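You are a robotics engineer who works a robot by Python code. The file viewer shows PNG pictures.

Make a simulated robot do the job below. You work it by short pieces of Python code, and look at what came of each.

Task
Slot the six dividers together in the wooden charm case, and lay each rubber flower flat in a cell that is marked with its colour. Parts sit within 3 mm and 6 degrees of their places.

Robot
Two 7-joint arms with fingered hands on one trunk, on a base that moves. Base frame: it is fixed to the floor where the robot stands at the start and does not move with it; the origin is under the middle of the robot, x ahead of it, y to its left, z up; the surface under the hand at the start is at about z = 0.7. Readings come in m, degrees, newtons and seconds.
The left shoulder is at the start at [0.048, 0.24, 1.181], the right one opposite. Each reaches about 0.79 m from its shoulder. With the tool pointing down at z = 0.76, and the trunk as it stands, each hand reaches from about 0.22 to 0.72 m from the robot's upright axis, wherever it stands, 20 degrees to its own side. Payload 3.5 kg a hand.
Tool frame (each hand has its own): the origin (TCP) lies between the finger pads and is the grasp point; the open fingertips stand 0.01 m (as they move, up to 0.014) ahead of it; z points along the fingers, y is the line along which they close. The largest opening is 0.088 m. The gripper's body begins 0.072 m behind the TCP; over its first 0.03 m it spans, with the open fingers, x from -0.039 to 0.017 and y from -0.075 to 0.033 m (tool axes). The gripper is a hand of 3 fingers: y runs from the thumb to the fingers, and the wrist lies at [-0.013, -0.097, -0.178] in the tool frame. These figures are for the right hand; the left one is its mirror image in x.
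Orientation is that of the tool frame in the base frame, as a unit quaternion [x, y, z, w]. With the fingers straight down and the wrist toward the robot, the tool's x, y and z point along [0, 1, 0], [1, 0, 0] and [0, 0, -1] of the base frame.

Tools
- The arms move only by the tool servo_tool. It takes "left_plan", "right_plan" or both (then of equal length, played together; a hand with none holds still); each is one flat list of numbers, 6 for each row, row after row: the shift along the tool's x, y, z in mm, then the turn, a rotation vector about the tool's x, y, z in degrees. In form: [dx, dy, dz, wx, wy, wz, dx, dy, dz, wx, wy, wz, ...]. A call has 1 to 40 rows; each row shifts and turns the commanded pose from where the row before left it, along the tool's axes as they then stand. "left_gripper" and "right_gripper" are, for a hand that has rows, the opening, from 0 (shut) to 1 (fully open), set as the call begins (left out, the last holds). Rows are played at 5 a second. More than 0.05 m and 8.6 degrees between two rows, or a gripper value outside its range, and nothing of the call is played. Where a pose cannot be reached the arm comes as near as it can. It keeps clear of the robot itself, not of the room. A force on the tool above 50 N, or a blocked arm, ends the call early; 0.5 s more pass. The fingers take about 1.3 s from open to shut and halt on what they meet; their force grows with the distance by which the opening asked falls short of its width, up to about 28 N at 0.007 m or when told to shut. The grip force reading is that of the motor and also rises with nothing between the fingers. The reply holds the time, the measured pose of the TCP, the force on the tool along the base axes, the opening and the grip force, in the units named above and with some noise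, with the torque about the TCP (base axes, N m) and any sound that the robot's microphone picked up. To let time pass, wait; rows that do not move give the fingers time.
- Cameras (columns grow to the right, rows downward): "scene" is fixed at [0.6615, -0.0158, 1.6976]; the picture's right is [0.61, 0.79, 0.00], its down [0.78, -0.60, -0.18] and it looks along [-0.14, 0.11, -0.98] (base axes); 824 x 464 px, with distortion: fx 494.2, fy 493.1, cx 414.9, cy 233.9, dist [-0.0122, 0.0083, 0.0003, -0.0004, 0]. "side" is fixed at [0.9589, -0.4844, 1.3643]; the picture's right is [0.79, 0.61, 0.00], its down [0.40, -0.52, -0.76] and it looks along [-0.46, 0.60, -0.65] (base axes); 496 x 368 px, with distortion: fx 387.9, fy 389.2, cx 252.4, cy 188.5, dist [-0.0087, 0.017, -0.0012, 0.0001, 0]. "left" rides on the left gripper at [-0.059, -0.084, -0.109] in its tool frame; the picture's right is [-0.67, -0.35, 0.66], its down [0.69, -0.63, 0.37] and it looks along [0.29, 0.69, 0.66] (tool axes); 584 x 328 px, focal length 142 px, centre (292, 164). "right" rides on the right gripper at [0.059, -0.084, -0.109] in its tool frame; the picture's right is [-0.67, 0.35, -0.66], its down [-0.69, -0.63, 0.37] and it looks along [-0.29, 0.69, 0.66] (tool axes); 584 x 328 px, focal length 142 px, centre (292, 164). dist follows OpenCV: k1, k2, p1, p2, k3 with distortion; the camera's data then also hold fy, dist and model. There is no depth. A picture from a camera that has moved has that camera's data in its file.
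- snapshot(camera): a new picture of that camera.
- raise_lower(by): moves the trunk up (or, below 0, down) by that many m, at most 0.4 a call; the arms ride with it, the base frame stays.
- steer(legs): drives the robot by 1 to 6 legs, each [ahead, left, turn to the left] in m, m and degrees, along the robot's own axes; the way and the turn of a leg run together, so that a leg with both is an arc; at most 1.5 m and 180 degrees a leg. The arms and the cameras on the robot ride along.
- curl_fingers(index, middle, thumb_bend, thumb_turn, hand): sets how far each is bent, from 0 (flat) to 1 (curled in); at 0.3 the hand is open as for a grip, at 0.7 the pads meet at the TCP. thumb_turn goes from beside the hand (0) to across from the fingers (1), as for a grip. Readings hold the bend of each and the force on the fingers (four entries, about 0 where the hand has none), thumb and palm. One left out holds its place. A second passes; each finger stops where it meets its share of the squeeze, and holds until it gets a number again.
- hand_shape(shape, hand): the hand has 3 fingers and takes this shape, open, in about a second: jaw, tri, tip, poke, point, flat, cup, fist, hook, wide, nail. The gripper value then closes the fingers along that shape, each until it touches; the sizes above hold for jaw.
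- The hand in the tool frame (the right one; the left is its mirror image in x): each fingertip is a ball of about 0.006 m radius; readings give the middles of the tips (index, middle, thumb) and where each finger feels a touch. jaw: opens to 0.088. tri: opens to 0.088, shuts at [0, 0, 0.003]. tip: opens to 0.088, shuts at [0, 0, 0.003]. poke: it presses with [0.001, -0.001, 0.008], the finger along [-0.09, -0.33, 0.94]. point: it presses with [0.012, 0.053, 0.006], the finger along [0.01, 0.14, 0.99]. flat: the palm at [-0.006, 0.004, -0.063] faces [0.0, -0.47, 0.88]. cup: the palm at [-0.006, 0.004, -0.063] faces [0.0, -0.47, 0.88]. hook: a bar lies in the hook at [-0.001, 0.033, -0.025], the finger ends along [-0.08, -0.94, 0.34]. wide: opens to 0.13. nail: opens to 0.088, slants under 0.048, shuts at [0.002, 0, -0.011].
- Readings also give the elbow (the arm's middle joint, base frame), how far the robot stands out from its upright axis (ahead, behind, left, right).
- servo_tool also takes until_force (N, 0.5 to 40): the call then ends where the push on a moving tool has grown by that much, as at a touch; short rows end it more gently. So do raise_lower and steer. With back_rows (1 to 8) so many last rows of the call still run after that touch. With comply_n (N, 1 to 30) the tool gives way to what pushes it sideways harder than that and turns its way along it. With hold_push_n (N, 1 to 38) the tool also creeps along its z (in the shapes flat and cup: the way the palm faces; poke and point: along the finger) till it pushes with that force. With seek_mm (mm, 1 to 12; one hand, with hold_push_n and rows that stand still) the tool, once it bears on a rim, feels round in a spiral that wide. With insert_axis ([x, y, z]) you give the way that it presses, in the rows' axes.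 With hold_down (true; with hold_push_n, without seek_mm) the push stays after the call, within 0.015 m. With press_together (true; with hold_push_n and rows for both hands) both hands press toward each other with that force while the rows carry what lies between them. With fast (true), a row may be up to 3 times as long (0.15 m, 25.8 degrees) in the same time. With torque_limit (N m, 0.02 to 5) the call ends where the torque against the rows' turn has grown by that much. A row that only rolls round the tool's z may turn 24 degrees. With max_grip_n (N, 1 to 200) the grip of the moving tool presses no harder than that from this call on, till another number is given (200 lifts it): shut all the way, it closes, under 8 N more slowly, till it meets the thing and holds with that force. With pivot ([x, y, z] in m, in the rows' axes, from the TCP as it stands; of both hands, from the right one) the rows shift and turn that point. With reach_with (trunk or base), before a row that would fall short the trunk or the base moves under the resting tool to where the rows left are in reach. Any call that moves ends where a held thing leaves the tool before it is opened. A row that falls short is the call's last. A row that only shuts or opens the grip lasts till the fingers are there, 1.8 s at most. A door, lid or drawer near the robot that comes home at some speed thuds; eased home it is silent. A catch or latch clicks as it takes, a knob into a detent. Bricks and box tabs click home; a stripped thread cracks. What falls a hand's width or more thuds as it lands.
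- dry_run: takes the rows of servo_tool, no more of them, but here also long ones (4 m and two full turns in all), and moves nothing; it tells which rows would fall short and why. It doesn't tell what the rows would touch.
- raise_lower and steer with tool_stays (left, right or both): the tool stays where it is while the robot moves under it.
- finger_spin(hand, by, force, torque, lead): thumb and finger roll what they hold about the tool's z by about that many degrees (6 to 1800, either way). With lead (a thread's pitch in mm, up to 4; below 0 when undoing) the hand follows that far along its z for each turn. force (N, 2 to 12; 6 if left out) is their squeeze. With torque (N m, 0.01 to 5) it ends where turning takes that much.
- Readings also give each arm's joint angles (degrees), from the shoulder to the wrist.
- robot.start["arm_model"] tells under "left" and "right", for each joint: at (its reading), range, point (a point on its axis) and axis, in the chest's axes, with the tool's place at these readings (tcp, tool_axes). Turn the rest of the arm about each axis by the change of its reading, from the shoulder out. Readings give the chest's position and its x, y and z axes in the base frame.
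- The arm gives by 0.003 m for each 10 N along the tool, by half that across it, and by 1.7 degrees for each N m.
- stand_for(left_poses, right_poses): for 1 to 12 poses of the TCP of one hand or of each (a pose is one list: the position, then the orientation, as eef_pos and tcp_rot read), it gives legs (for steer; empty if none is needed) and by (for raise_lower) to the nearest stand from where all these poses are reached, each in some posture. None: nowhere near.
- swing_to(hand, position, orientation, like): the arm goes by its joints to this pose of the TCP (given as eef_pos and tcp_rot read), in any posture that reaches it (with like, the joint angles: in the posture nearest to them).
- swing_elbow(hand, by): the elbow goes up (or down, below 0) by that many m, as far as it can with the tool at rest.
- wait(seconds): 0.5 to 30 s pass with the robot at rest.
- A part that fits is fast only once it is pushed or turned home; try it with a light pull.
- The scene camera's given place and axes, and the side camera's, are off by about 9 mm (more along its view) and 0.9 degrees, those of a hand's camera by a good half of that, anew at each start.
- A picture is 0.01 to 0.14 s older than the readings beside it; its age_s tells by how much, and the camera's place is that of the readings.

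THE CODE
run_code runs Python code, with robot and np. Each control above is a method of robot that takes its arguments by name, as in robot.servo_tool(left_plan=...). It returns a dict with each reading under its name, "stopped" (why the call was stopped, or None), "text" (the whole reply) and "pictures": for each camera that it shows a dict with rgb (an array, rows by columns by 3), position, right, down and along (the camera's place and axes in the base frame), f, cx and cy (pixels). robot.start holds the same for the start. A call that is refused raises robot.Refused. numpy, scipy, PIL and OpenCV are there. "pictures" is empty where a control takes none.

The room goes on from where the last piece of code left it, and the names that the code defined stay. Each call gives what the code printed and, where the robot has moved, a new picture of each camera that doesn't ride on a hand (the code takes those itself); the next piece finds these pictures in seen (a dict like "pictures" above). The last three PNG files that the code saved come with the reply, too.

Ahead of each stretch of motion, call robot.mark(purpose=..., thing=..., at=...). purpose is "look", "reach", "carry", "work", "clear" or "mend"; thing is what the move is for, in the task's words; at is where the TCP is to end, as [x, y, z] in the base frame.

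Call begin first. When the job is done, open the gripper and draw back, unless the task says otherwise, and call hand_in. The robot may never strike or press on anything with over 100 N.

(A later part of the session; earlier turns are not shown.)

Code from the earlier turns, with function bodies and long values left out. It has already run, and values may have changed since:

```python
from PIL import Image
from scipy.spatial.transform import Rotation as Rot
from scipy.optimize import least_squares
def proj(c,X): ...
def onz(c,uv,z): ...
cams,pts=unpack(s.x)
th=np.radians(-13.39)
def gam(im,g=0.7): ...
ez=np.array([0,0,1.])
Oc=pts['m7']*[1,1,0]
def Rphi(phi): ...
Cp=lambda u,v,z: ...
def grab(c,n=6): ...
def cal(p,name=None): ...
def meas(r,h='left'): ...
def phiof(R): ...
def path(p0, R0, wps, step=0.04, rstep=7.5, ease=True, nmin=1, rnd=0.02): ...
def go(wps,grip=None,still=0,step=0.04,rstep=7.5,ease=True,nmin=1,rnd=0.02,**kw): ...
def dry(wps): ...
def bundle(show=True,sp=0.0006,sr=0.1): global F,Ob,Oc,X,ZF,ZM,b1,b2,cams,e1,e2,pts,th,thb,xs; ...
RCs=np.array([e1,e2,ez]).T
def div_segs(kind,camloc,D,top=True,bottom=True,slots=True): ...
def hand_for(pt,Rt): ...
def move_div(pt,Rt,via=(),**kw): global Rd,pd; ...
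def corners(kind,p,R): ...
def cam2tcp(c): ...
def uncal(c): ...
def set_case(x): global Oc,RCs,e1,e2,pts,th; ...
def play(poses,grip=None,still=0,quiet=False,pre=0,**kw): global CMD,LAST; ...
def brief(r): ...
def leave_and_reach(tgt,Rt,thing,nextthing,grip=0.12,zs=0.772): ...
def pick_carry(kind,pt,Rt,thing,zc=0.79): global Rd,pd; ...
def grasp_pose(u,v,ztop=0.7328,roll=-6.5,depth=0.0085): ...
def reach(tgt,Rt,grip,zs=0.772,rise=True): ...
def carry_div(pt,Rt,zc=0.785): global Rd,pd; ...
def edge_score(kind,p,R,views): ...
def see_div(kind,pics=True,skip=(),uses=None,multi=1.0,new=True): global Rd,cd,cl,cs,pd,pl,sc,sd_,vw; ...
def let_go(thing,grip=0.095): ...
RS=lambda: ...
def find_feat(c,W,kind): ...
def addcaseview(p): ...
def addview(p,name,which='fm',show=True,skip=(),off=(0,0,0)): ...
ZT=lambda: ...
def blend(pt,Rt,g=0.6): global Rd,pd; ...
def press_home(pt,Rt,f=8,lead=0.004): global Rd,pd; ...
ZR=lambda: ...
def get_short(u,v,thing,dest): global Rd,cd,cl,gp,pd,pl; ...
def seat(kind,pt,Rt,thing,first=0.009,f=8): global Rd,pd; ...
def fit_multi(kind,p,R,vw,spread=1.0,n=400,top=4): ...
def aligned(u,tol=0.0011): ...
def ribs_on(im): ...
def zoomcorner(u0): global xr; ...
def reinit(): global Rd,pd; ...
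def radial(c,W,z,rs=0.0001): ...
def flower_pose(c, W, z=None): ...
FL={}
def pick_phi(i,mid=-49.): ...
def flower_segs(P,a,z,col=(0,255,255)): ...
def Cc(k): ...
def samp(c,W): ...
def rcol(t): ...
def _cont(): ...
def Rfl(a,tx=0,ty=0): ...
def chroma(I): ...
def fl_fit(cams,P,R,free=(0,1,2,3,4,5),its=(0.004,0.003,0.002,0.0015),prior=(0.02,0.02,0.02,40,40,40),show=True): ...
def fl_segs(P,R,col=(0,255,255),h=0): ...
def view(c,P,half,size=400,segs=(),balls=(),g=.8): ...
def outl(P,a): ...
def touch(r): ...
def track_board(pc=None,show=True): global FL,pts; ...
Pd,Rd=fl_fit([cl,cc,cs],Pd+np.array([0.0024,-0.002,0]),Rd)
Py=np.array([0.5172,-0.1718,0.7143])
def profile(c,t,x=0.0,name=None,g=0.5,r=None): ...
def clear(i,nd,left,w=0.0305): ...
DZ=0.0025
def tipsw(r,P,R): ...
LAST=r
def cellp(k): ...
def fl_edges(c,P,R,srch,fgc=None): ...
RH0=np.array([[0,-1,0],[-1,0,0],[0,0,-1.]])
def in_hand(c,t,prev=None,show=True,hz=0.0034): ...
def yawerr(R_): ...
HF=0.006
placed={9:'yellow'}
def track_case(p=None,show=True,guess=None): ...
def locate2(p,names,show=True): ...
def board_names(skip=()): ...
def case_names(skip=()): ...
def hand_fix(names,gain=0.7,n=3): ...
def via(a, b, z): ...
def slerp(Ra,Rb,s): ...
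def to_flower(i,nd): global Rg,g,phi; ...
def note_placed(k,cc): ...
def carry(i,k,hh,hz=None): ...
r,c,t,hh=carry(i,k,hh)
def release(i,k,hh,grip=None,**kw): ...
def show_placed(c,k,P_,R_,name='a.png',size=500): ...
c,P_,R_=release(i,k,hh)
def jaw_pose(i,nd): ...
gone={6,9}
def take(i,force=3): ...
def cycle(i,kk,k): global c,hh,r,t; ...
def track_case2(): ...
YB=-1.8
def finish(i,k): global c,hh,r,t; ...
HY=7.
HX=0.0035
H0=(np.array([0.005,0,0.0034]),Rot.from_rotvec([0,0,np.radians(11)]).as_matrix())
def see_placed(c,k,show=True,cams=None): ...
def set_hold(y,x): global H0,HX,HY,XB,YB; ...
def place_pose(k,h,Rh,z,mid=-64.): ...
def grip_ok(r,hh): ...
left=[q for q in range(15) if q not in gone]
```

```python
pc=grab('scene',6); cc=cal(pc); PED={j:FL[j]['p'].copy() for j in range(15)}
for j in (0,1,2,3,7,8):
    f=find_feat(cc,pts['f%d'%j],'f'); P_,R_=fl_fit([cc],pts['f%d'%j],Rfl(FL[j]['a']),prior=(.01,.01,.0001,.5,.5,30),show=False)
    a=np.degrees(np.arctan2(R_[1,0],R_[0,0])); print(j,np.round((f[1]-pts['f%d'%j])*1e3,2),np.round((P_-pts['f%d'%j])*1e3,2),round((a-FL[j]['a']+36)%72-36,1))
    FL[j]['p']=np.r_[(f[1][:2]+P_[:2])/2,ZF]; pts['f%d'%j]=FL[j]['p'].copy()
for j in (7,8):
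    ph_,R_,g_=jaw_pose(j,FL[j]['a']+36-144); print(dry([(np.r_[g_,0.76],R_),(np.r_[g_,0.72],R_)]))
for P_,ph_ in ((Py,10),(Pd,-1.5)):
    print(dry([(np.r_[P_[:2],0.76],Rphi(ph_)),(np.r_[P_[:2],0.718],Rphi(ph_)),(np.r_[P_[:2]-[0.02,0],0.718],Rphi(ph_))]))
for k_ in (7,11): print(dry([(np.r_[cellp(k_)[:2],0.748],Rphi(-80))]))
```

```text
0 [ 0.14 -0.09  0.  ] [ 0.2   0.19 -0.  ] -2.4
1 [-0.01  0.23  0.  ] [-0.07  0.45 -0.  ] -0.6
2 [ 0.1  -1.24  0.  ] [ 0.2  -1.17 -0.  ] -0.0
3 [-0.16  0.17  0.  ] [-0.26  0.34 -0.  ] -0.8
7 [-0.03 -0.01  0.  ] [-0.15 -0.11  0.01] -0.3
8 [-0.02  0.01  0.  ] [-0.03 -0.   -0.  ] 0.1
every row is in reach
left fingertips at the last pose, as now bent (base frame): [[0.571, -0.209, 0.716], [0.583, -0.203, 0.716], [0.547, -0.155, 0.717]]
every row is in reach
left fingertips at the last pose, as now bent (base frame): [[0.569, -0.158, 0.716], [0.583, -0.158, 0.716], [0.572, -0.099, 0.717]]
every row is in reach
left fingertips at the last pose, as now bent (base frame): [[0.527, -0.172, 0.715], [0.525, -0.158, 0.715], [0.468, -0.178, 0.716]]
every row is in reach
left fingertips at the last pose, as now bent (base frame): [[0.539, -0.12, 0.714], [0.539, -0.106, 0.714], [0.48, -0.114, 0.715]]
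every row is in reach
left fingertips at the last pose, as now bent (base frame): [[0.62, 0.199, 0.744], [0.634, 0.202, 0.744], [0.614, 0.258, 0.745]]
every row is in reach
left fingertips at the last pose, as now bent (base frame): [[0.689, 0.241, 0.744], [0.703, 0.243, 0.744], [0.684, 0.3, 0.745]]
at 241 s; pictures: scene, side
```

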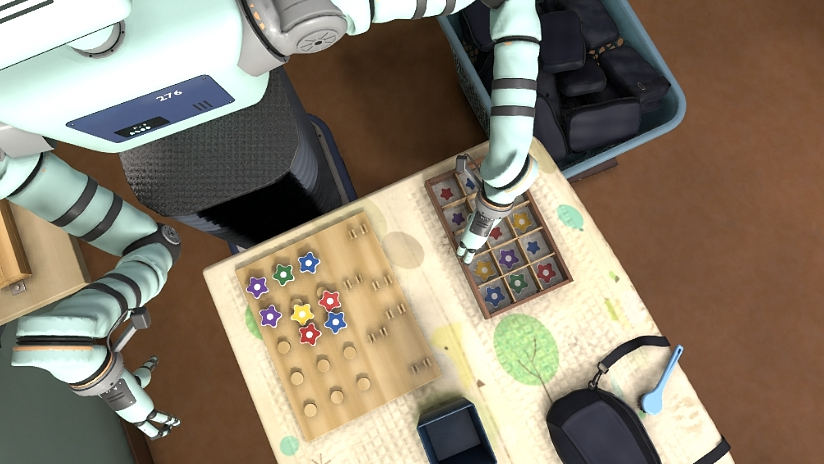

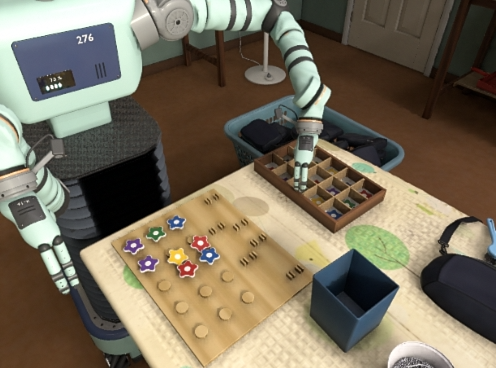

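```python
cycle(7,-2,7)
```

```text
locate 5 [-0.1  0.5  0.1] rms px 0.15  cam-CMD [-0.5  0.4  0.4] dphi 0.03 read-CMD [ 0.1  0.9 -0.2]
  target seen [-0.2 -0.  -0.1] da -0.7 w 0.0478 elbz 0.8805
tips [[-0.006, 0.0207, 0.0039], [0.0096, 0.0182, 0.0031], [-0.0008, -0.025, 0.0037]] ['left_touch: [[-0.0074, 0.0167, 0.0039], [0.0084, 0.0135, 0.0029], [-0.0017, -0.0209, 0.0022]]']
  w 0.0291 [2.6, 0.9, 0.0, 0.1, 3.4, 0.0]
  locate 3 [-0.3  0.7 -0.6] rms px 0.07  cam-CMD [ 0.2 -0.1  0.4] dphi 0.09 read-CMD [ 0.6 -0.4 -1. ]
  in hand [-5.7 -1.5  3.5] rot [ -0.7   2.2 -15.9] n 99
case 8 shift [ 0.   -0.05] -0.013 rms mm 0.15
  cell 6 off [0.9 0.8 5.9] yaw 1.1 tilt 1.9 n 100
tips [[-0.006, 0.0207, 0.0039], [0.0088, 0.0173, 0.0027], [-0.0008, -0.025, 0.0037]] ['left_touch: [[-0.0073, 0.0174, 0.004], [0.0081, 0.0122, 0.0031], [-0.0014, -0.0207, 0.003]]']
  locate 6 [ 0.3 -1.7 -0.1] rms px 0.16  cam-CMD [ 0.3 -0.7  0.4] dphi 0.30 read-CMD [0.8 0.1 0. ]
  in hand [-6.7 -1.9  3.6] rot [  0.6   2.7 -17.1] n 101
  locate 6 [ 2.1 -0.8 -0.5] rms px 0.13  cam-CMD [ 0.1 -0.6 -0. ] dphi 0.15 read-CMD [-0.6  0.3 -0.9]
  in hand [-6.8 -1.8  3.6] rot [  0.9   2.9 -17.2] n 101
  flower-mark (case axes) [ 0.1 -0.7 41.9] yaw 0.7 phi -84.7 w 0.0298 [2.3, 0.6, 0.0, 0.0, 3.1, 0.0]
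tips [[-0.005, 0.0288, 0.0048], [0.0094, 0.029, 0.0027], [-0.0004, -0.0299, 0.0027]] []
  locate 6 [ 2.  -0.6 -0.6] rms px 0.11  cam-CMD [-0.1 -0.6  0.1] dphi 0.18 read-CMD [-0.6  0.3 -0.7]
  cell 7 off [ 0.7 -1.6  3.4] yaw -4.1 tilt 0.8 n 99
  drift in tool axes [0.5 1. ] yaw -4.8
at 252 s; pictures: scene, side, a.png
```

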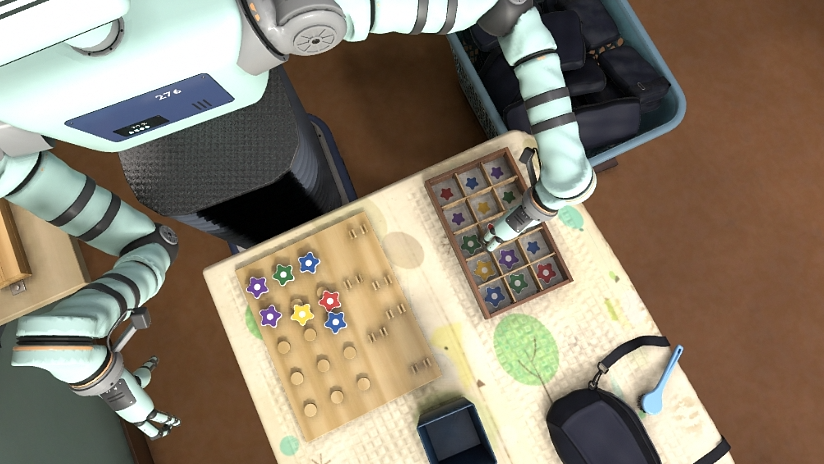

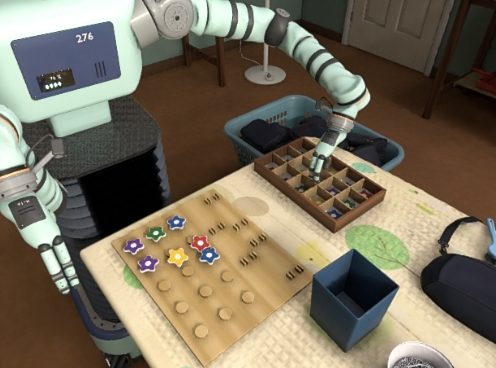

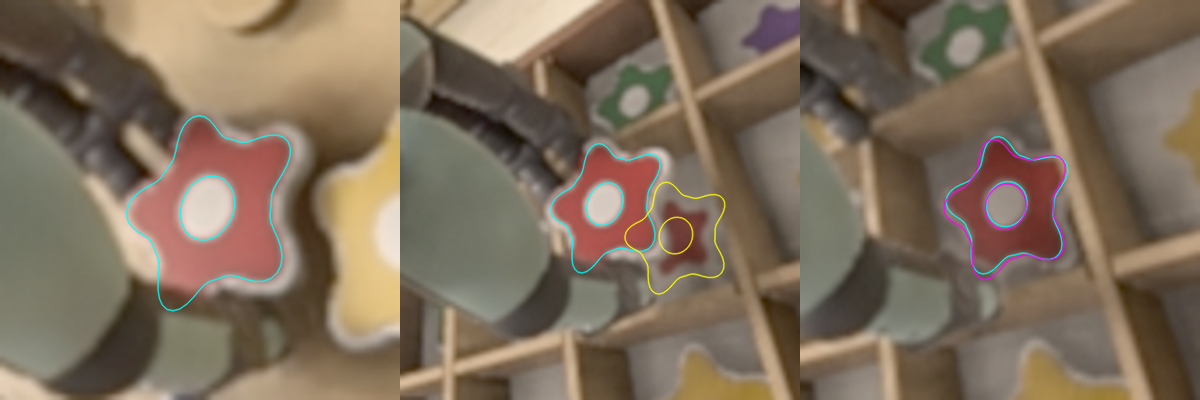

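```python
YB=3.5
cycle(8,-2,11)
```

```text
locate 5 [0.3 1.  0.3] rms px 0.06  cam-CMD [ 0.6 -1.1 -0.6] dphi 0.19 read-CMD [ 0.7 -1.8  0.3]
  target seen [-0.5  0.1 -0. ] da -0.9 w 0.0471 elbz 0.9131
tips [[-0.0047, 0.0217, 0.0045], [0.0088, 0.0198, 0.0029], [-0.0005, -0.0254, 0.0036]] ['left_touch: [[-0.0062, 0.0186, 0.004], [0.008, 0.0148, 0.0031], [-0.0026, -0.0203, 0.003]]']
  w 0.0315 [3.1, 0.6, 0.0, 0.0, 3.6, 0.0]
  locate 4 [-0.1  0.5  0.1] rms px 0.06  cam-CMD [-0.2  0.5  0.7] dphi 0.21 read-CMD [ 0.5 -0.2 -0.4]
  in hand [-4.2 -0.4  3.6] rot [ -0.3  -1.1 -12.6] n 81
case 6 shift [-0.02 -0.04] 0.012 rms mm 0.13
  cell 7 off [ 0. -1.  6.] yaw -3.7 tilt 2.7 n 112
tips [[-0.0047, 0.0217, 0.0045], [0.0088, 0.0198, 0.0029], [-0.0005, -0.0254, 0.0036]] ['left_touch: [[-0.0053, 0.0185, 0.0034], [0.0075, 0.0154, 0.0029], [-0.0014, -0.0201, 0.0021]]']
  locate 5 [ 0.7 -1.2 -1.7] rms px 0.17  cam-CMD [-1.4 -0.2 -0.3] dphi 0.25 read-CMD [-1.   0.7 -0.3]
  in hand [-4.6 -0.3  3.6] rot [  0.2   2.2 -13.8] n 78
  locate 4 [-0.  -0.5  0. ] rms px 0.23  cam-CMD [ 0.6  0.2 -0.7] dphi 0.47 read-CMD [-1.   1.4 -0.9]
  in hand [-4.5 -0.2  3.6] rot [  0.2   3.  -14.4] n 81
  flower-mark (case axes) [ 0.6  0.3 41.3] yaw 4.5 phi -78.4 w 0.0317 [2.8, 0.5, 0.1, 0.0, 3.2, 0.1]
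tips [[-0.0048, 0.0286, 0.0033], [0.0089, 0.0277, 0.0031], [-0.0004, -0.03, 0.0033]] []
  locate 4 [-0.1 -0.6 -0.1] rms px 0.23  cam-CMD [ 0.4 -0.  -0.6] dphi 0.48 read-CMD [-1.1  1.3 -0.7]
  cell 11 off [-1.1 -0.   5.9] yaw 3.9 tilt 4.5 n 65
  drift in tool axes [-1.4 -0.5] yaw -0.6
at 262 s; pictures: scene, side, a.png
```

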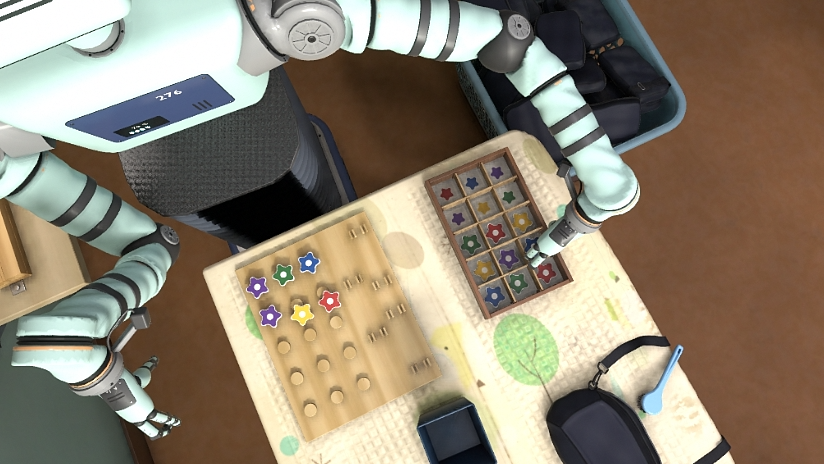

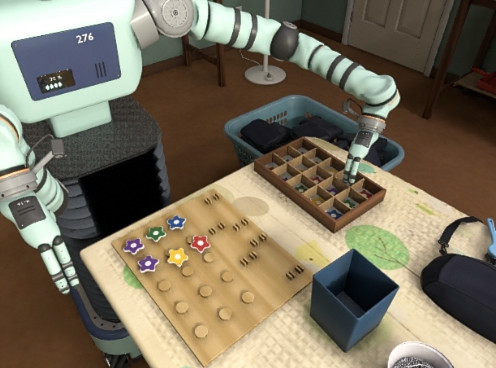

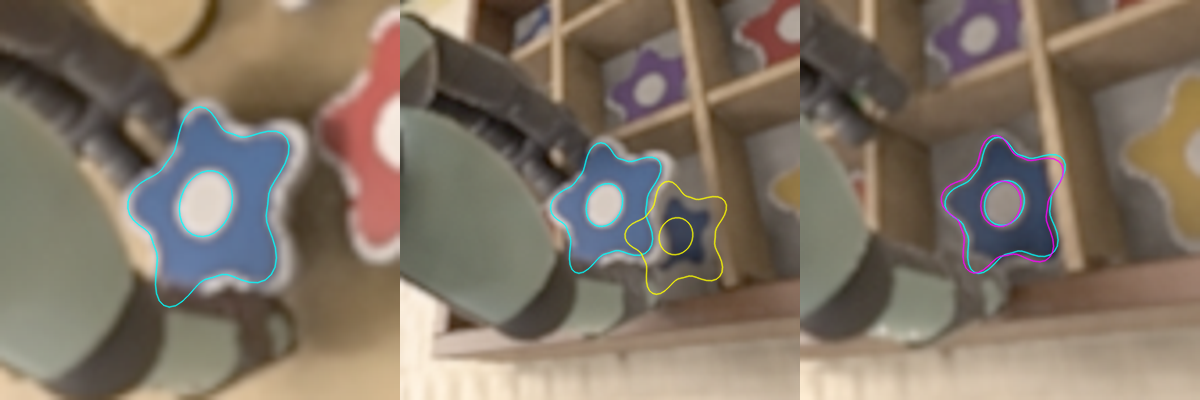

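```python
LM={}   # white-centre places of laid flowers in case axes, from the scene camera
def track_case2(show=True,guess=None):
    cc=cal(grab('scene',3))
    if guess is not None: set_case(np.array([Oc[0],Oc[1],th])+guess)
    for it in range(2):
        A_=[];B_=[]
        for j in range(15):
            uv=np.array([(j//3-2)*.057,(j%3-1)*.057])
            if j not in placed: f=find_feat(cc,cellp(j),'m')
            elif j in LM: uv=uv+LM[j]; f=find_feat(cc,Cp(uv[0],uv[1],ZM+HF),'f')
            else: continue
            if f is not None: A_.append(uv); B_.append(f[1][:2])
        A_=np.array(A_);B_=np.array(B_)
        if len(A_)<3: print('case: only',len(A_)); break
        def rs(x):
            R=np.array([[np.cos(x[2]),-np.sin(x[2])],[np.sin(x[2]),np.cos(x[2])]]); return ((A_@R.T+x[:2]-B_)/0.00015).ravel()
        so=least_squares(rs,[Oc[0],Oc[1],th],loss='soft_l1',x_scale=.001); x=so.x
        if show and it==0: print('case',len(A_),'shift',np.round((x[:2]-Oc[:2])*1e3,2),round(np.degrees(x[2]-th),3),'rms mm',round(np.sqrt(np.mean(so.fun**2))*.15,2))
        set_case(x)
    for k in placed:
        if k not in LM:
            P_,R_=see_placed(cc,k); f=find_feat(cc,np.r_[P_[:2],ZM+HF],'f')
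            if f is not None: LM[k]=(RCs.T@(f[1]-cellp(k)))[:2]
        if k in LM: pts['fc%d'%k]=cellp(k)+RCs@np.r_[LM[k],HF]
    return cc
YB=2.5
print(clear(3,FL[3]['a']+36-144,[q for q in range(15) if q not in gone],w=0.029))
cycle(3,-2,3)
```

```text
{}
  locate 3 [-1.5  0.2  0.7] rms px 0.08  cam-CMD [-0.2  1.6 -0.2] dphi -0.13 read-CMD [ 0.2  2.  -0.6]
  target seen [-0.5 -0.1 -0. ] da -1.5 w 0.0447 elbz 0.8515
tips [[-0.0053, 0.0248, 0.0028], [0.0088, 0.0215, 0.0026], [0.0002, -0.0231, 0.0017]] ['left_touch: [[-0.0061, 0.0204, 0.0031], -, [-0.0018, -0.0184, 0.0018]]']
  w 0.0343 [1.5, 0.2, 0.1, 0.0, 1.7, 0.1]
  locate 2 [-1.2 -0.1 -0.4] rms px 0.03  cam-CMD [-0.2 -0.2  0.8] dphi -0.09 read-CMD [ 1.8 -0.1 -0.1]
  in hand [-5.6  1.8  3.7] rot [  1.5   1.4 -17.9] n 84
case 6 shift [0.05 0.06] 0.01 rms mm 0.13
  cell 9 off [2.3 4.  6. ] yaw -6.7 tilt 3.0 n 100
  cell 14 off [-1.6 -1.3  6. ] yaw 1.3 tilt 0.9 n 103
  cell 8 off [ 0.5 -0.3  6. ] yaw 3.0 tilt 1.4 n 102
  cell 10 off [0.5 0.2 6. ] yaw 0.0 tilt 3.1 n 105
  cell 12 off [-0.2  0.2  6. ] yaw 1.0 tilt 3.3 n 101
  cell 13 off [-5.  -4.3  6. ] yaw -1.2 tilt 3.1 n 95
  cell 6 off [0.9 0.8 6. ] yaw 2.0 tilt 0.4 n 93
  cell 7 off [-0.1 -1.1  6. ] yaw -3.7 tilt 2.3 n 112
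  cell 11 off [-1.   0.1  6. ] yaw 2.8 tilt 2.9 n 93
tips [[-0.0048, 0.0239, 0.0026], [0.009, 0.0206, 0.003], [0.0005, -0.023, 0.0033]] ['left_touch: [[-0.0071, 0.0192, 0.0035], -, [-0.002, -0.0183, 0.0029]]']
  locate 4 [ 0.3 -0.1 -0.5] rms px 0.07  cam-CMD [0.7 0.1 0.4] dphi -0.14 read-CMD [-0.2  1.3 -0.8]
  in hand [-6.6  0.5  3.7] rot [  0.    2.6 -18.3] n 93
  locate 3 [ 0.3 -0.5 -0.4] rms px 0.11  cam-CMD [-0.3  0.1  0.8] dphi 0.27 read-CMD [-1.8  0.3  0.3]
  in hand [-6.6  0.5  3.8] rot [ -0.8   1.6 -17.7] n 88
  flower-mark (case axes) [-0.3 -0.  42.6] yaw 2.2 phi -83.9 w 0.0324 [2.0, 0.0, 0.0, 0.0, 2.1, 0.0]
tips [[-0.006, 0.0295, 0.0033], [0.0094, 0.0294, 0.003], [-0.0002, -0.0284, 0.003]] []
  locate 3 [ 0.5 -0.6 -0.4] rms px 0.10  cam-CMD [ 0.3 -0.2  0.6] dphi 0.28 read-CMD [-1.3  0.1  0.2]
  cell 3 off [0.2 0.  6. ] yaw -0.2 tilt 4.9 n 68
  drift in tool axes [0.5 0. ] yaw -2.3
at 274 s; pictures: scene, side, a.png
```

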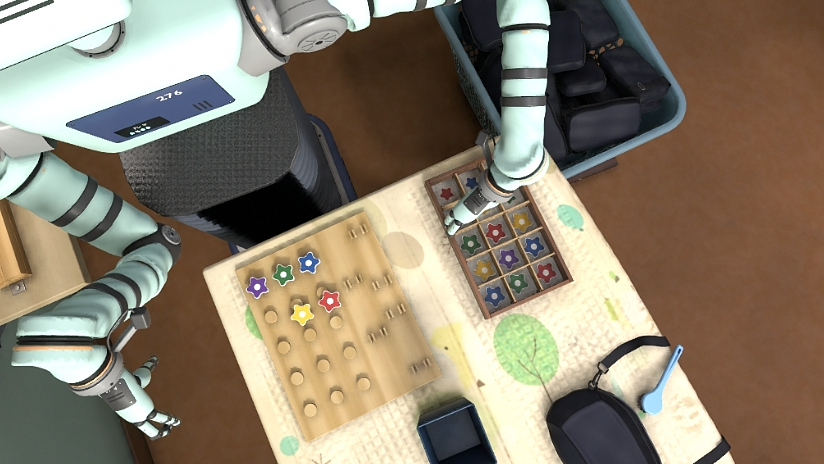

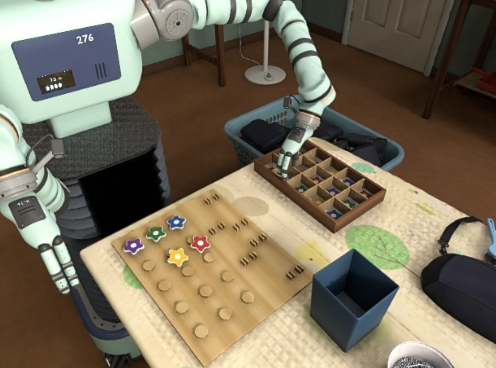

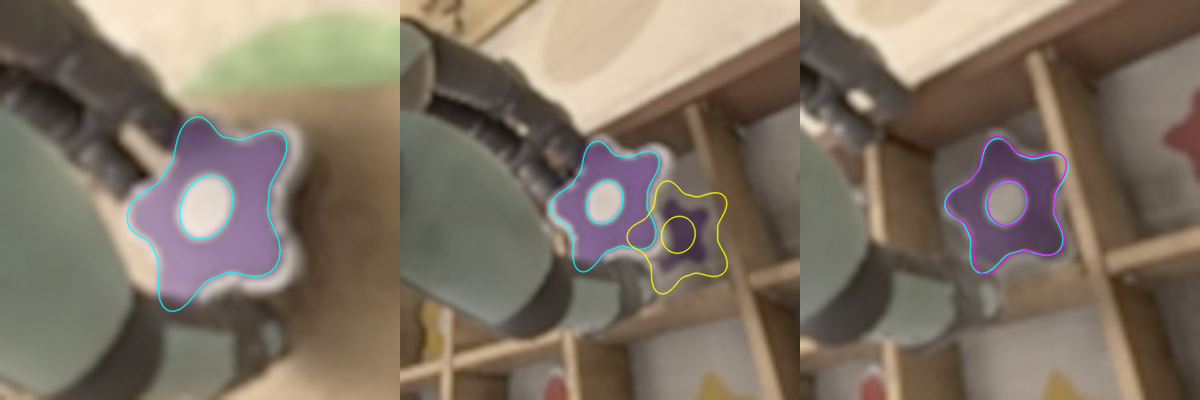

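```python
set_hold(-11.,-0.0027); YB=2.5
print(clear(2,FL[2]['a']+36-144,[q for q in range(15) if q not in gone],w=0.029))
cycle(2,-2,1)
```

```text
{}
  locate 3 [-0.7  0.4 -1. ] rms px 0.06  cam-CMD [-1.  -1.3  0.2] dphi 0.04 read-CMD [-0.7 -1.6  0.1]
  target seen [-0.4 -0.1 -0. ] da -0.2 w 0.0443 elbz 0.8514
tips [[-0.0047, 0.0239, 0.0035], [0.009, 0.0205, 0.0024], [0.0012, -0.023, 0.0028]] ['left_touch: [[-0.0058, 0.0197, 0.0031], -, [-0.0008, -0.018, 0.0028]]']
  w 0.0326 [2.1, 0.1, 0.0, 0.1, 2.5, 0.1]
  locate 2 [-1.3  0.2  0.1] rms px 0.05  cam-CMD [-0.6  0.5  0.7] dphi -0.00 read-CMD [-0.3 -0.7  0.8]
  in hand [-5.7  0.9  3.7] rot [  1.5  -0.7 -17.3] n 74
case 14 shift [ 0. -0.] 0.01 rms mm 0.08
  cell 3 off [ 0.8 -0.2  6. ] yaw -1.7 tilt 3.3 n 91
t 280.1 stop stopped in row 4 (left hand): the held thing left the tool; the commanded pose is now the  | p [ 0.4498 -0.087   0.7551] phi -55.70 m-c [ 1.   1.4 -1.1] [-0.21  0.29 -0.1 ] | F [0.1, 0.2, 0.6] w 0.0207 g 0.2 ff [0.1, 0.0, 0.0, 0.0, 0.1, 0.0] elbz 0.8674
tips [[-0.0052, 0.0157, 0.0035], [0.0086, 0.0153, 0.0025], [0.0003, -0.0174, 0.002]] []
CHECK carry
at 280 s; pictures: scene, side, a.png
```

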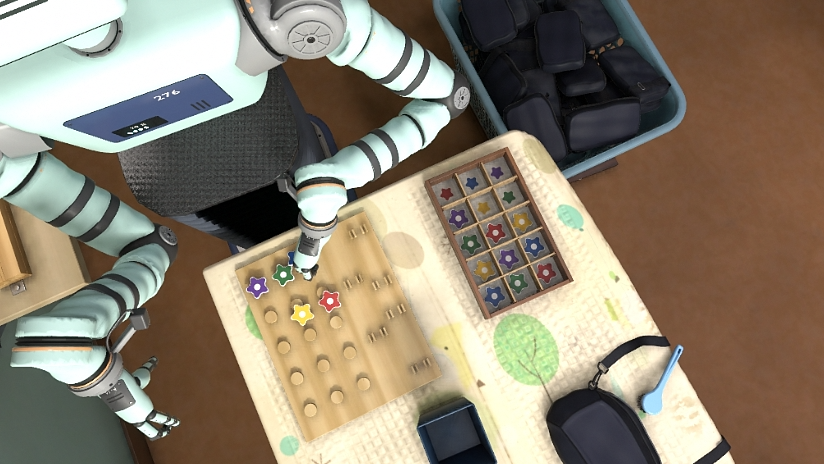

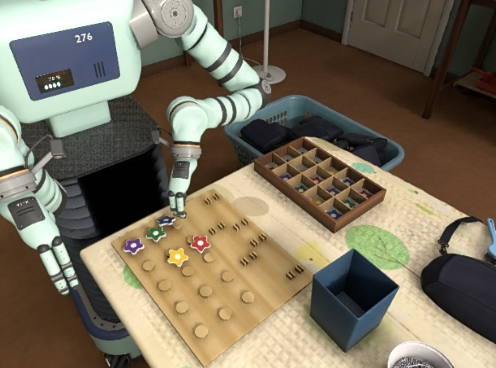

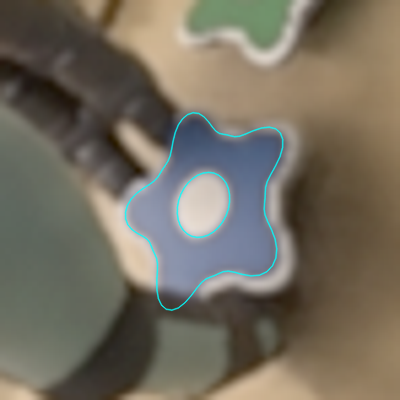

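```python
gone.discard(2); print(LAST['stopped'])
pl=grab('left',8); cl,m=locate2(pl,board_names()); t=cam2tcp(uncal(cl)); CMD=[t[0].copy(),meas(LAST)[1]]; CMD[1]=Rphi(phiof(CMD[1])); print(t[0])
pc=grab('scene',4); cc=cal(pc); ps=grab('side',6); cs=cal(ps); pr=grab('right',4); cr,m=locate2(pr,board_names())
W=np.r_[PED[2][:2]+[-0.01,-0.012],0.714]
Image.fromarray(np.vstack([np.hstack([view(c_,W,0.07,500) for c_ in cs_]) for cs_ in ((cc,cs),(cl,cl))])[:1000]).save('a.png')
Image.fromarray(gam(pl['rgb'],0.8)).resize((584*2,328*2),Image.BICUBIC).save('c.png')
```

```text
stopped in row 4 (left hand): the held thing left the tool; the commanded pose is now the measured one
  locate 2 [-1.1  0.1  0.3] rms px 0.08[ 0.4497 -0.0866  0.7545]
  locate 1 [1.  0.8 0.1] rms px 0.02
at 281 s; pictures: a.png, c.png
```

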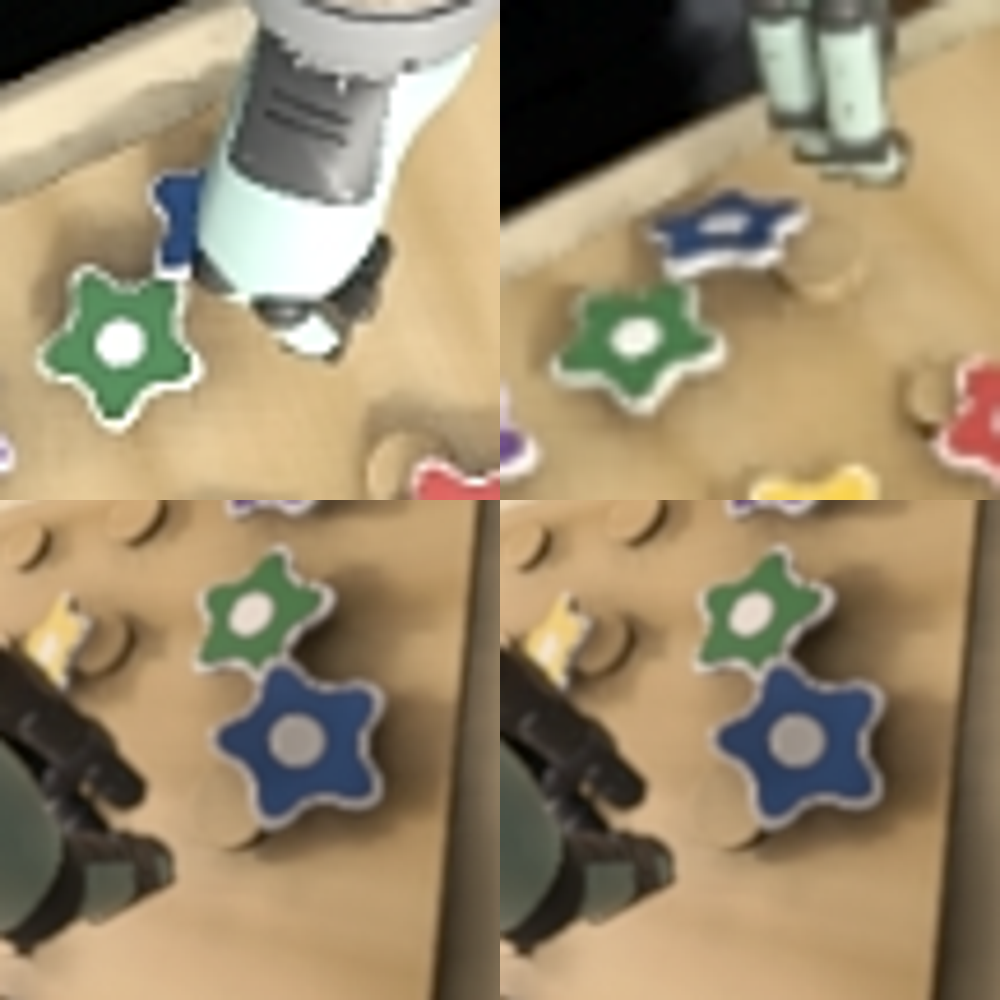

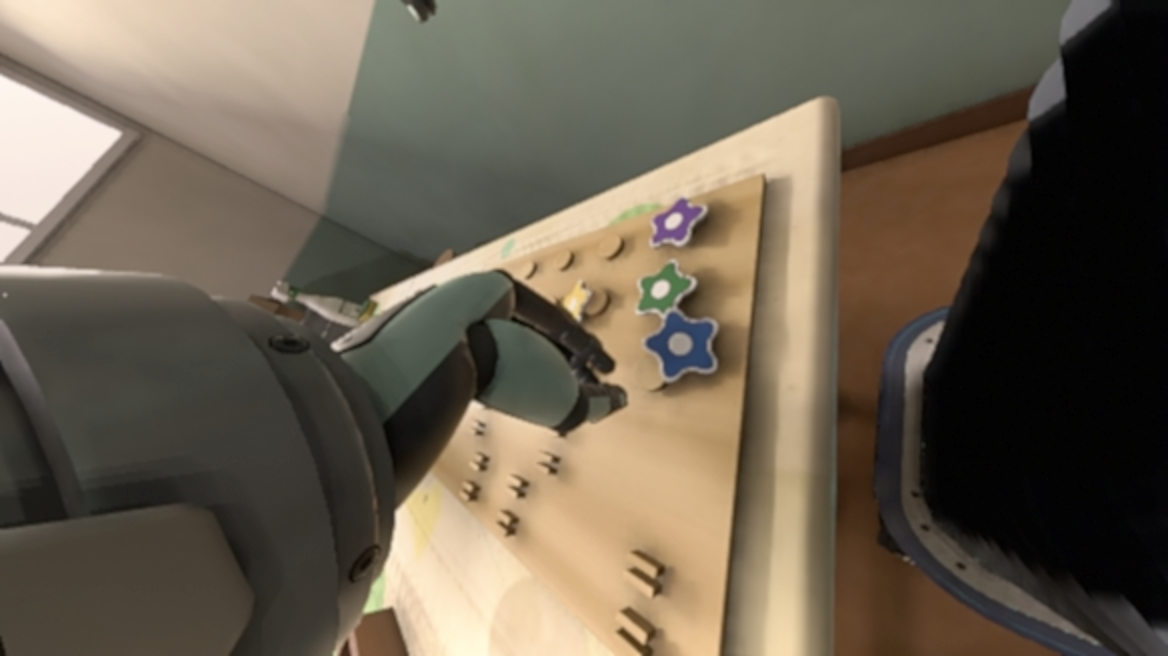

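```python
def tri2(obs):
    A=np.zeros((3,3));b=np.zeros(3)
    for c_,q in obs:
        d=np.array(onz(c_,np.array(q,float),0.7)).ravel()-c_['t']; d/=np.linalg.norm(d); M=np.eye(3)-np.outer(d,d); A+=M; b+=M@c_['t']
    return np.linalg.solve(A,b)
def vpx(c_,W,half,size,x,y):
    u=proj(c_,W)[0]; n=int(max(8,half/np.linalg.norm(W-c_['t'])*c_['f'])); return np.array([int(u[0])-n,int(u[1])-n])+np.array([x,y])*2*n/size-.5
P0=tri2([(cl,vpx(cl,W,0.07,500,297,241)),(cs,vpx(cs,W,0.07,500,228,222))]); print(P0)
best=None
for a0 in range(0,72,12):
    P_,R_=fl_fit([cl,cs,cc],P0,Rfl(a0,-10,-20),show=False); n=len(fl_edges(cl,P_,R_,0.001)[0])
    if best is None or n>best[0]: best=(n,P_,R_)
Pb,Rb=fl_fit([cl,cs,cc],best[1],best[2])
P1,R1=fl_fit([cl,cs,cc],pts['f1'],Rfl(FL[1]['a'])); print(pts['f1'],FL[1]['a'],PED[2])
print([np.round(Pb+Rb@np.array([np.cos(a),np.sin(a),0])*0.0222,4) for a in np.radians(np.arange(5)*72)])
Image.fromarray(np.hstack([view(c_,Pb,0.06,400,fl_segs(Pb,Rb)+fl_segs(P1,R1)) for c_ in (cl,cc,cs)])).save('a.png')
```

```text
[ 0.4207 -0.114   0.7182]
n [74, 54, 34] P [ 0.4208 -0.1149  0.7176] a 62.9 normal [-0.307  0.214  0.927] tilt 22.0 rms 0.39
n [95, 98, 117] P [ 0.4323 -0.1563  0.717 ] a 30.7 normal [ 0.028 -0.034  0.999] tilt 2.5 rms 0.27
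[ 0.4326 -0.1561  0.7176] 30.332157061820027 [ 0.444  -0.1026  0.7176]
[array([ 0.4309, -0.0952,  0.7164]), array([ 0.4063, -0.1003,  0.7094]), array([ 0.4017, -0.1256,  0.7138]), array([ 0.4235, -0.1362,  0.7234]), array([ 0.4416, -0.1174,  0.7251])]
at 281 s; pictures: a.png
```

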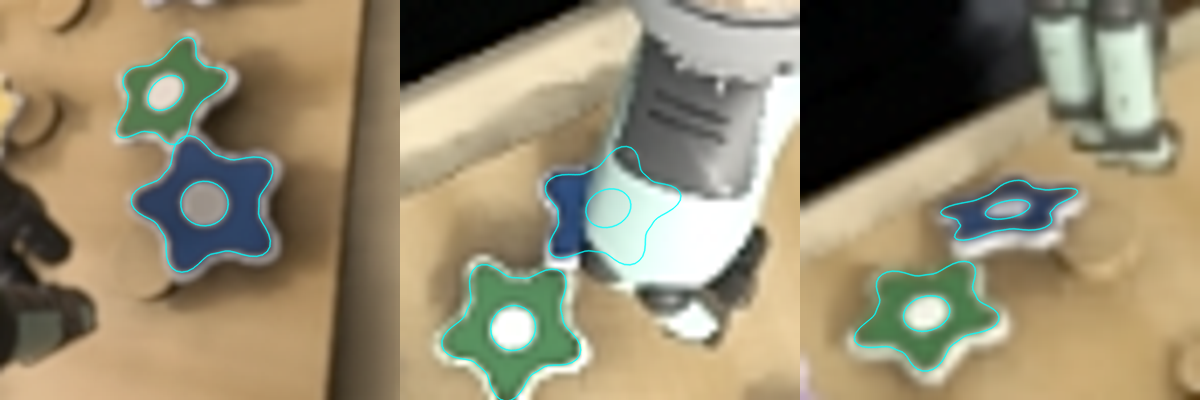

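```python
u2=lambda a:np.array([np.cos(np.radians(a)),np.sin(np.radians(a))])
d=PED[2][:2]-Pb[:2]; print(np.linalg.norm(d),np.degrees(np.arctan2(d[1],d[0]))); ang=27.5; d=u2(ang)
Rq=Rphi(ang-90); st=Pb[:2]-0.0285*d
robot.mark(purpose='mend',thing='blue flower',at=list(map(float,np.r_[PED[2][:2]-0.025*d,0.719])))
r=robot.hand_shape(shape='tip',hand='left'); LAST=r
r=go([(np.r_[st,0.752],Rq),(np.r_[st,0.736],Rq)],grip=0.07,step=0.02,rnd=0.012,still=1); touch(r)
c,t=hand_fix(board_names())
Pb2,Rb2=fl_fit([c],Pb,Rb,prior=(.01,.01,.0003,2,2,20))
tp=np.array(r['left_fingertips'])[[0,2]]; print(tp)
def ghost(P,R): return [(P+R@q-DZ*ez,0.005) for q in tp]
Image.fromarray(np.hstack([view(c,Pb,0.07,600,balls=ghost(*t)),view(c,Pb,0.07,600,fl_segs(Pb,Rb),balls=ghost(np.r_[st,0.719],Rq)+ghost(np.r_[PED[2][:2]-0.025*d,0.719],Rq))])).save('a.png')
```

```text
0.026232301891301633 28.022717145522737
t 283.6 stop  | p [ 0.3968 -0.1291  0.7368] phi -62.23 m-c [ 1.3 -1.   0.8] [-0.19  0.31  0.27] | F [0.0, -0.6, 0.1] w 0.0089 g 3.3 ff [0.0, 0.0, 0.0, 0.1, 0.0, 0.1] elbz 0.835
tips [[-0.0012, 0.007, 0.0028], [0.0084, -0.0028, -0.0395], [0.0004, -0.0106, 0.0018]] []
  locate 1 [-0.3  0.2 -0.5] rms px 0.02  cam-CMD [-0.1 -1.   0.4] dphi 0.30 read-CMD [ 1.3 -1.   0.8]
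n [16] P [ 0.42   -0.1151  0.7176] a 58.6 normal [-0.241  0.243  0.94 ] tilt 20.0 rms 0.25
[[-0.0012  0.007   0.0028]
 [ 0.0004 -0.0106  0.0018]]
at 284 s; pictures: scene, side, a.png
```

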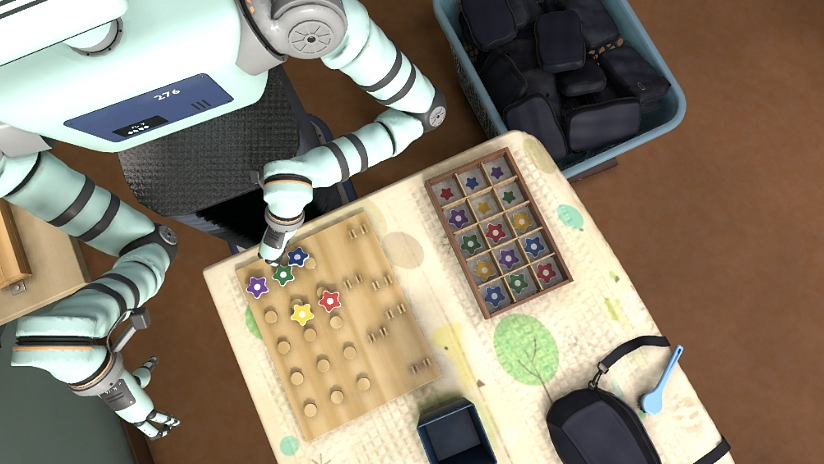

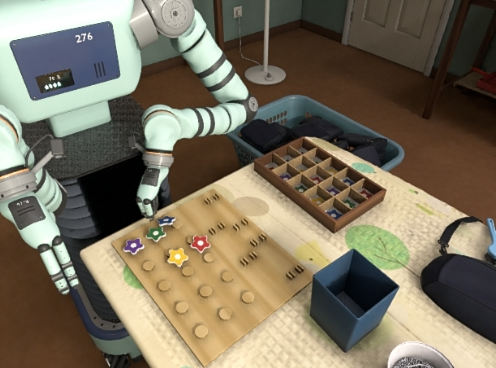

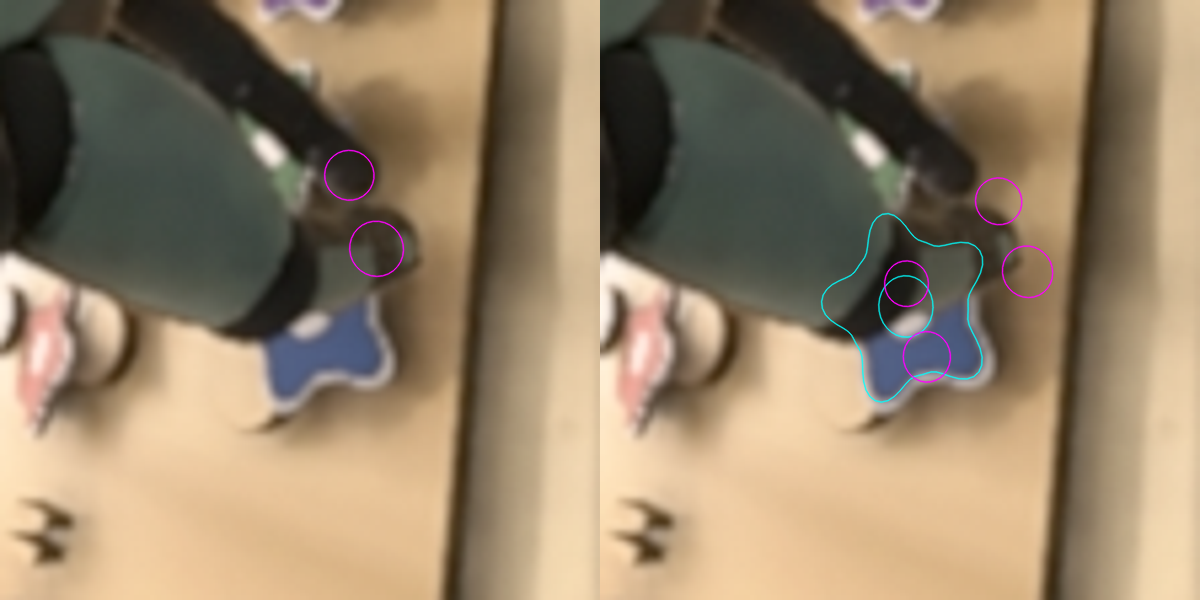

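```python
off=0.0018*Rq[:2,1]; ZQ=0.7181
a_=np.r_[st+off,ZQ]; b_=np.r_[PED[2][:2]-0.0245*d+off,ZQ]
poses=path(CMD[0],CMD[1],[(a_,Rq)],step=0.006,ease=False)+path(a_,Rq,[(b_,Rq)],step=0.004,ease=False)
r=play(poses,until_force=4); touch(r)
pc=grab('scene',4); cc=cal(pc); ps=grab('side',6); cs=cal(ps); c,t=hand_fix(['f0'],gain=0.3)
Image.fromarray(np.hstack([view(c_,np.r_[PED[2][:2],0.716],0.07,400) for c_ in (c,cc,cs)])).save('a.png')
```

```text
t 287.1 stop  | p [ 0.4244 -0.115   0.718 ] phi -62.34 m-c [ 1.3  0.5 -0.1] [-0.19  0.31  0.16] | F [-0.7, -0.5, -0.1] w 0.0046 g 0.0 ff [1.2, 0.0, 0.0, 0.1, 0.3, 0.0] elbz 0.8502
tips [[-0.0004, 0.0087, 0.0043], [0.0068, -0.0027, -0.0393], [-0.0001, -0.0103, 0.0037]] ['left_touch: [[0.0004, 0.0092, 0.0083], -, -]']
  locate 1 [-0.2  0.1 -0.3] rms px 0.01  cam-CMD [0.5 0.8 0.4] dphi 0.33 read-CMD [ 1.3  0.5 -0.1]
at 287 s; pictures: scene, side, a.png
```

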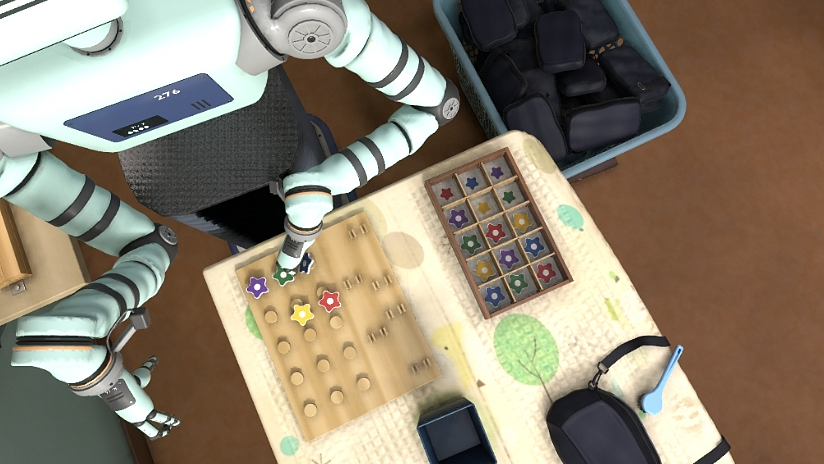

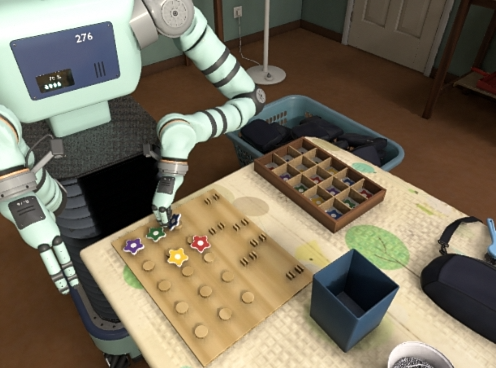

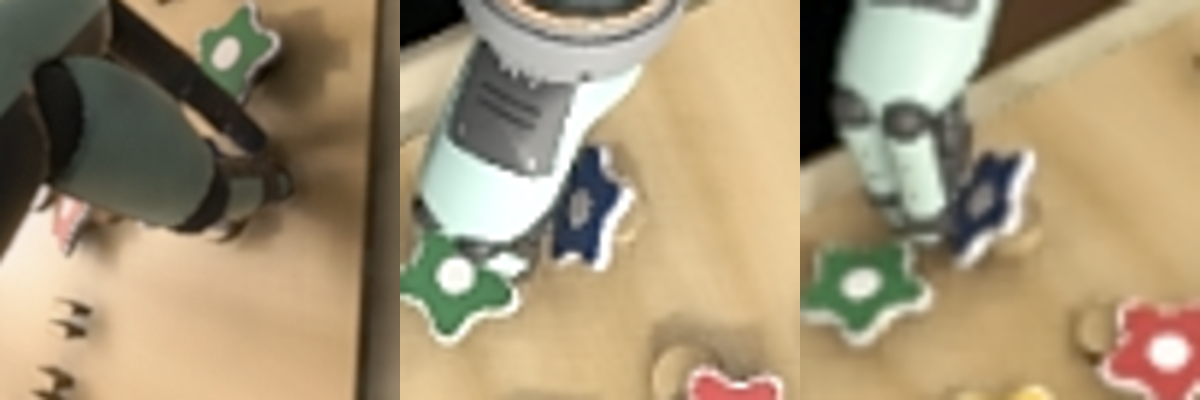

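```python
W=np.r_[PED[2][:2],0.716]
P0=tri2([(cc,vpx(cc,W,0.07,400,182,210)),(cs,vpx(cs,W,0.07,400,188,202))]); print(P0,(P0[:2]-PED[2][:2])@d)
p0=CMD[0].copy()
poses=path(p0,Rq,[(p0+np.r_[-0.001*d,0.009],Rq)],step=0.003,ease=False); poses+=path(poses[-1][0],Rq,[(p0+np.r_[-0.004*d,0.024],Rq)],step=0.008,ease=False)
r=play(poses); touch(r)
pc=grab('scene',4); cc=cal(pc); ps=grab('side',6); cs=cal(ps); c,t=hand_fix(['f0'],gain=0.3)
Image.fromarray(np.hstack([view(c_,np.r_[PED[2][:2],0.716],0.07,400) for c_ in (c,cc,cs)])).save('a.png')
```

```text
[ 0.4426 -0.1093  0.7235] -0.0042860938198603865
t 288.5 stop  | p [ 0.4205 -0.1166  0.7425] phi -62.23 m-c [0.8 0.5 0.3] [-0.19  0.31  0.27] | F [0.3, 0.5, -0.3] w 0.0056 g 0.1 ff [0.0, 0.1, 0.0, 0.0, 0.1, 0.0] elbz 0.8521
tips [[-0.0004, 0.0087, 0.0043], [0.0086, -0.0034, -0.0388], [-0.0001, -0.0103, 0.0037]] []
  locate 1 [-0.2  0.1 -0.3] rms px 0.01  cam-CMD [ 0.2  1.8 -0.5] dphi 0.25 read-CMD [0.8 0.5 0.3]
at 289 s; pictures: scene, side, a.png
```

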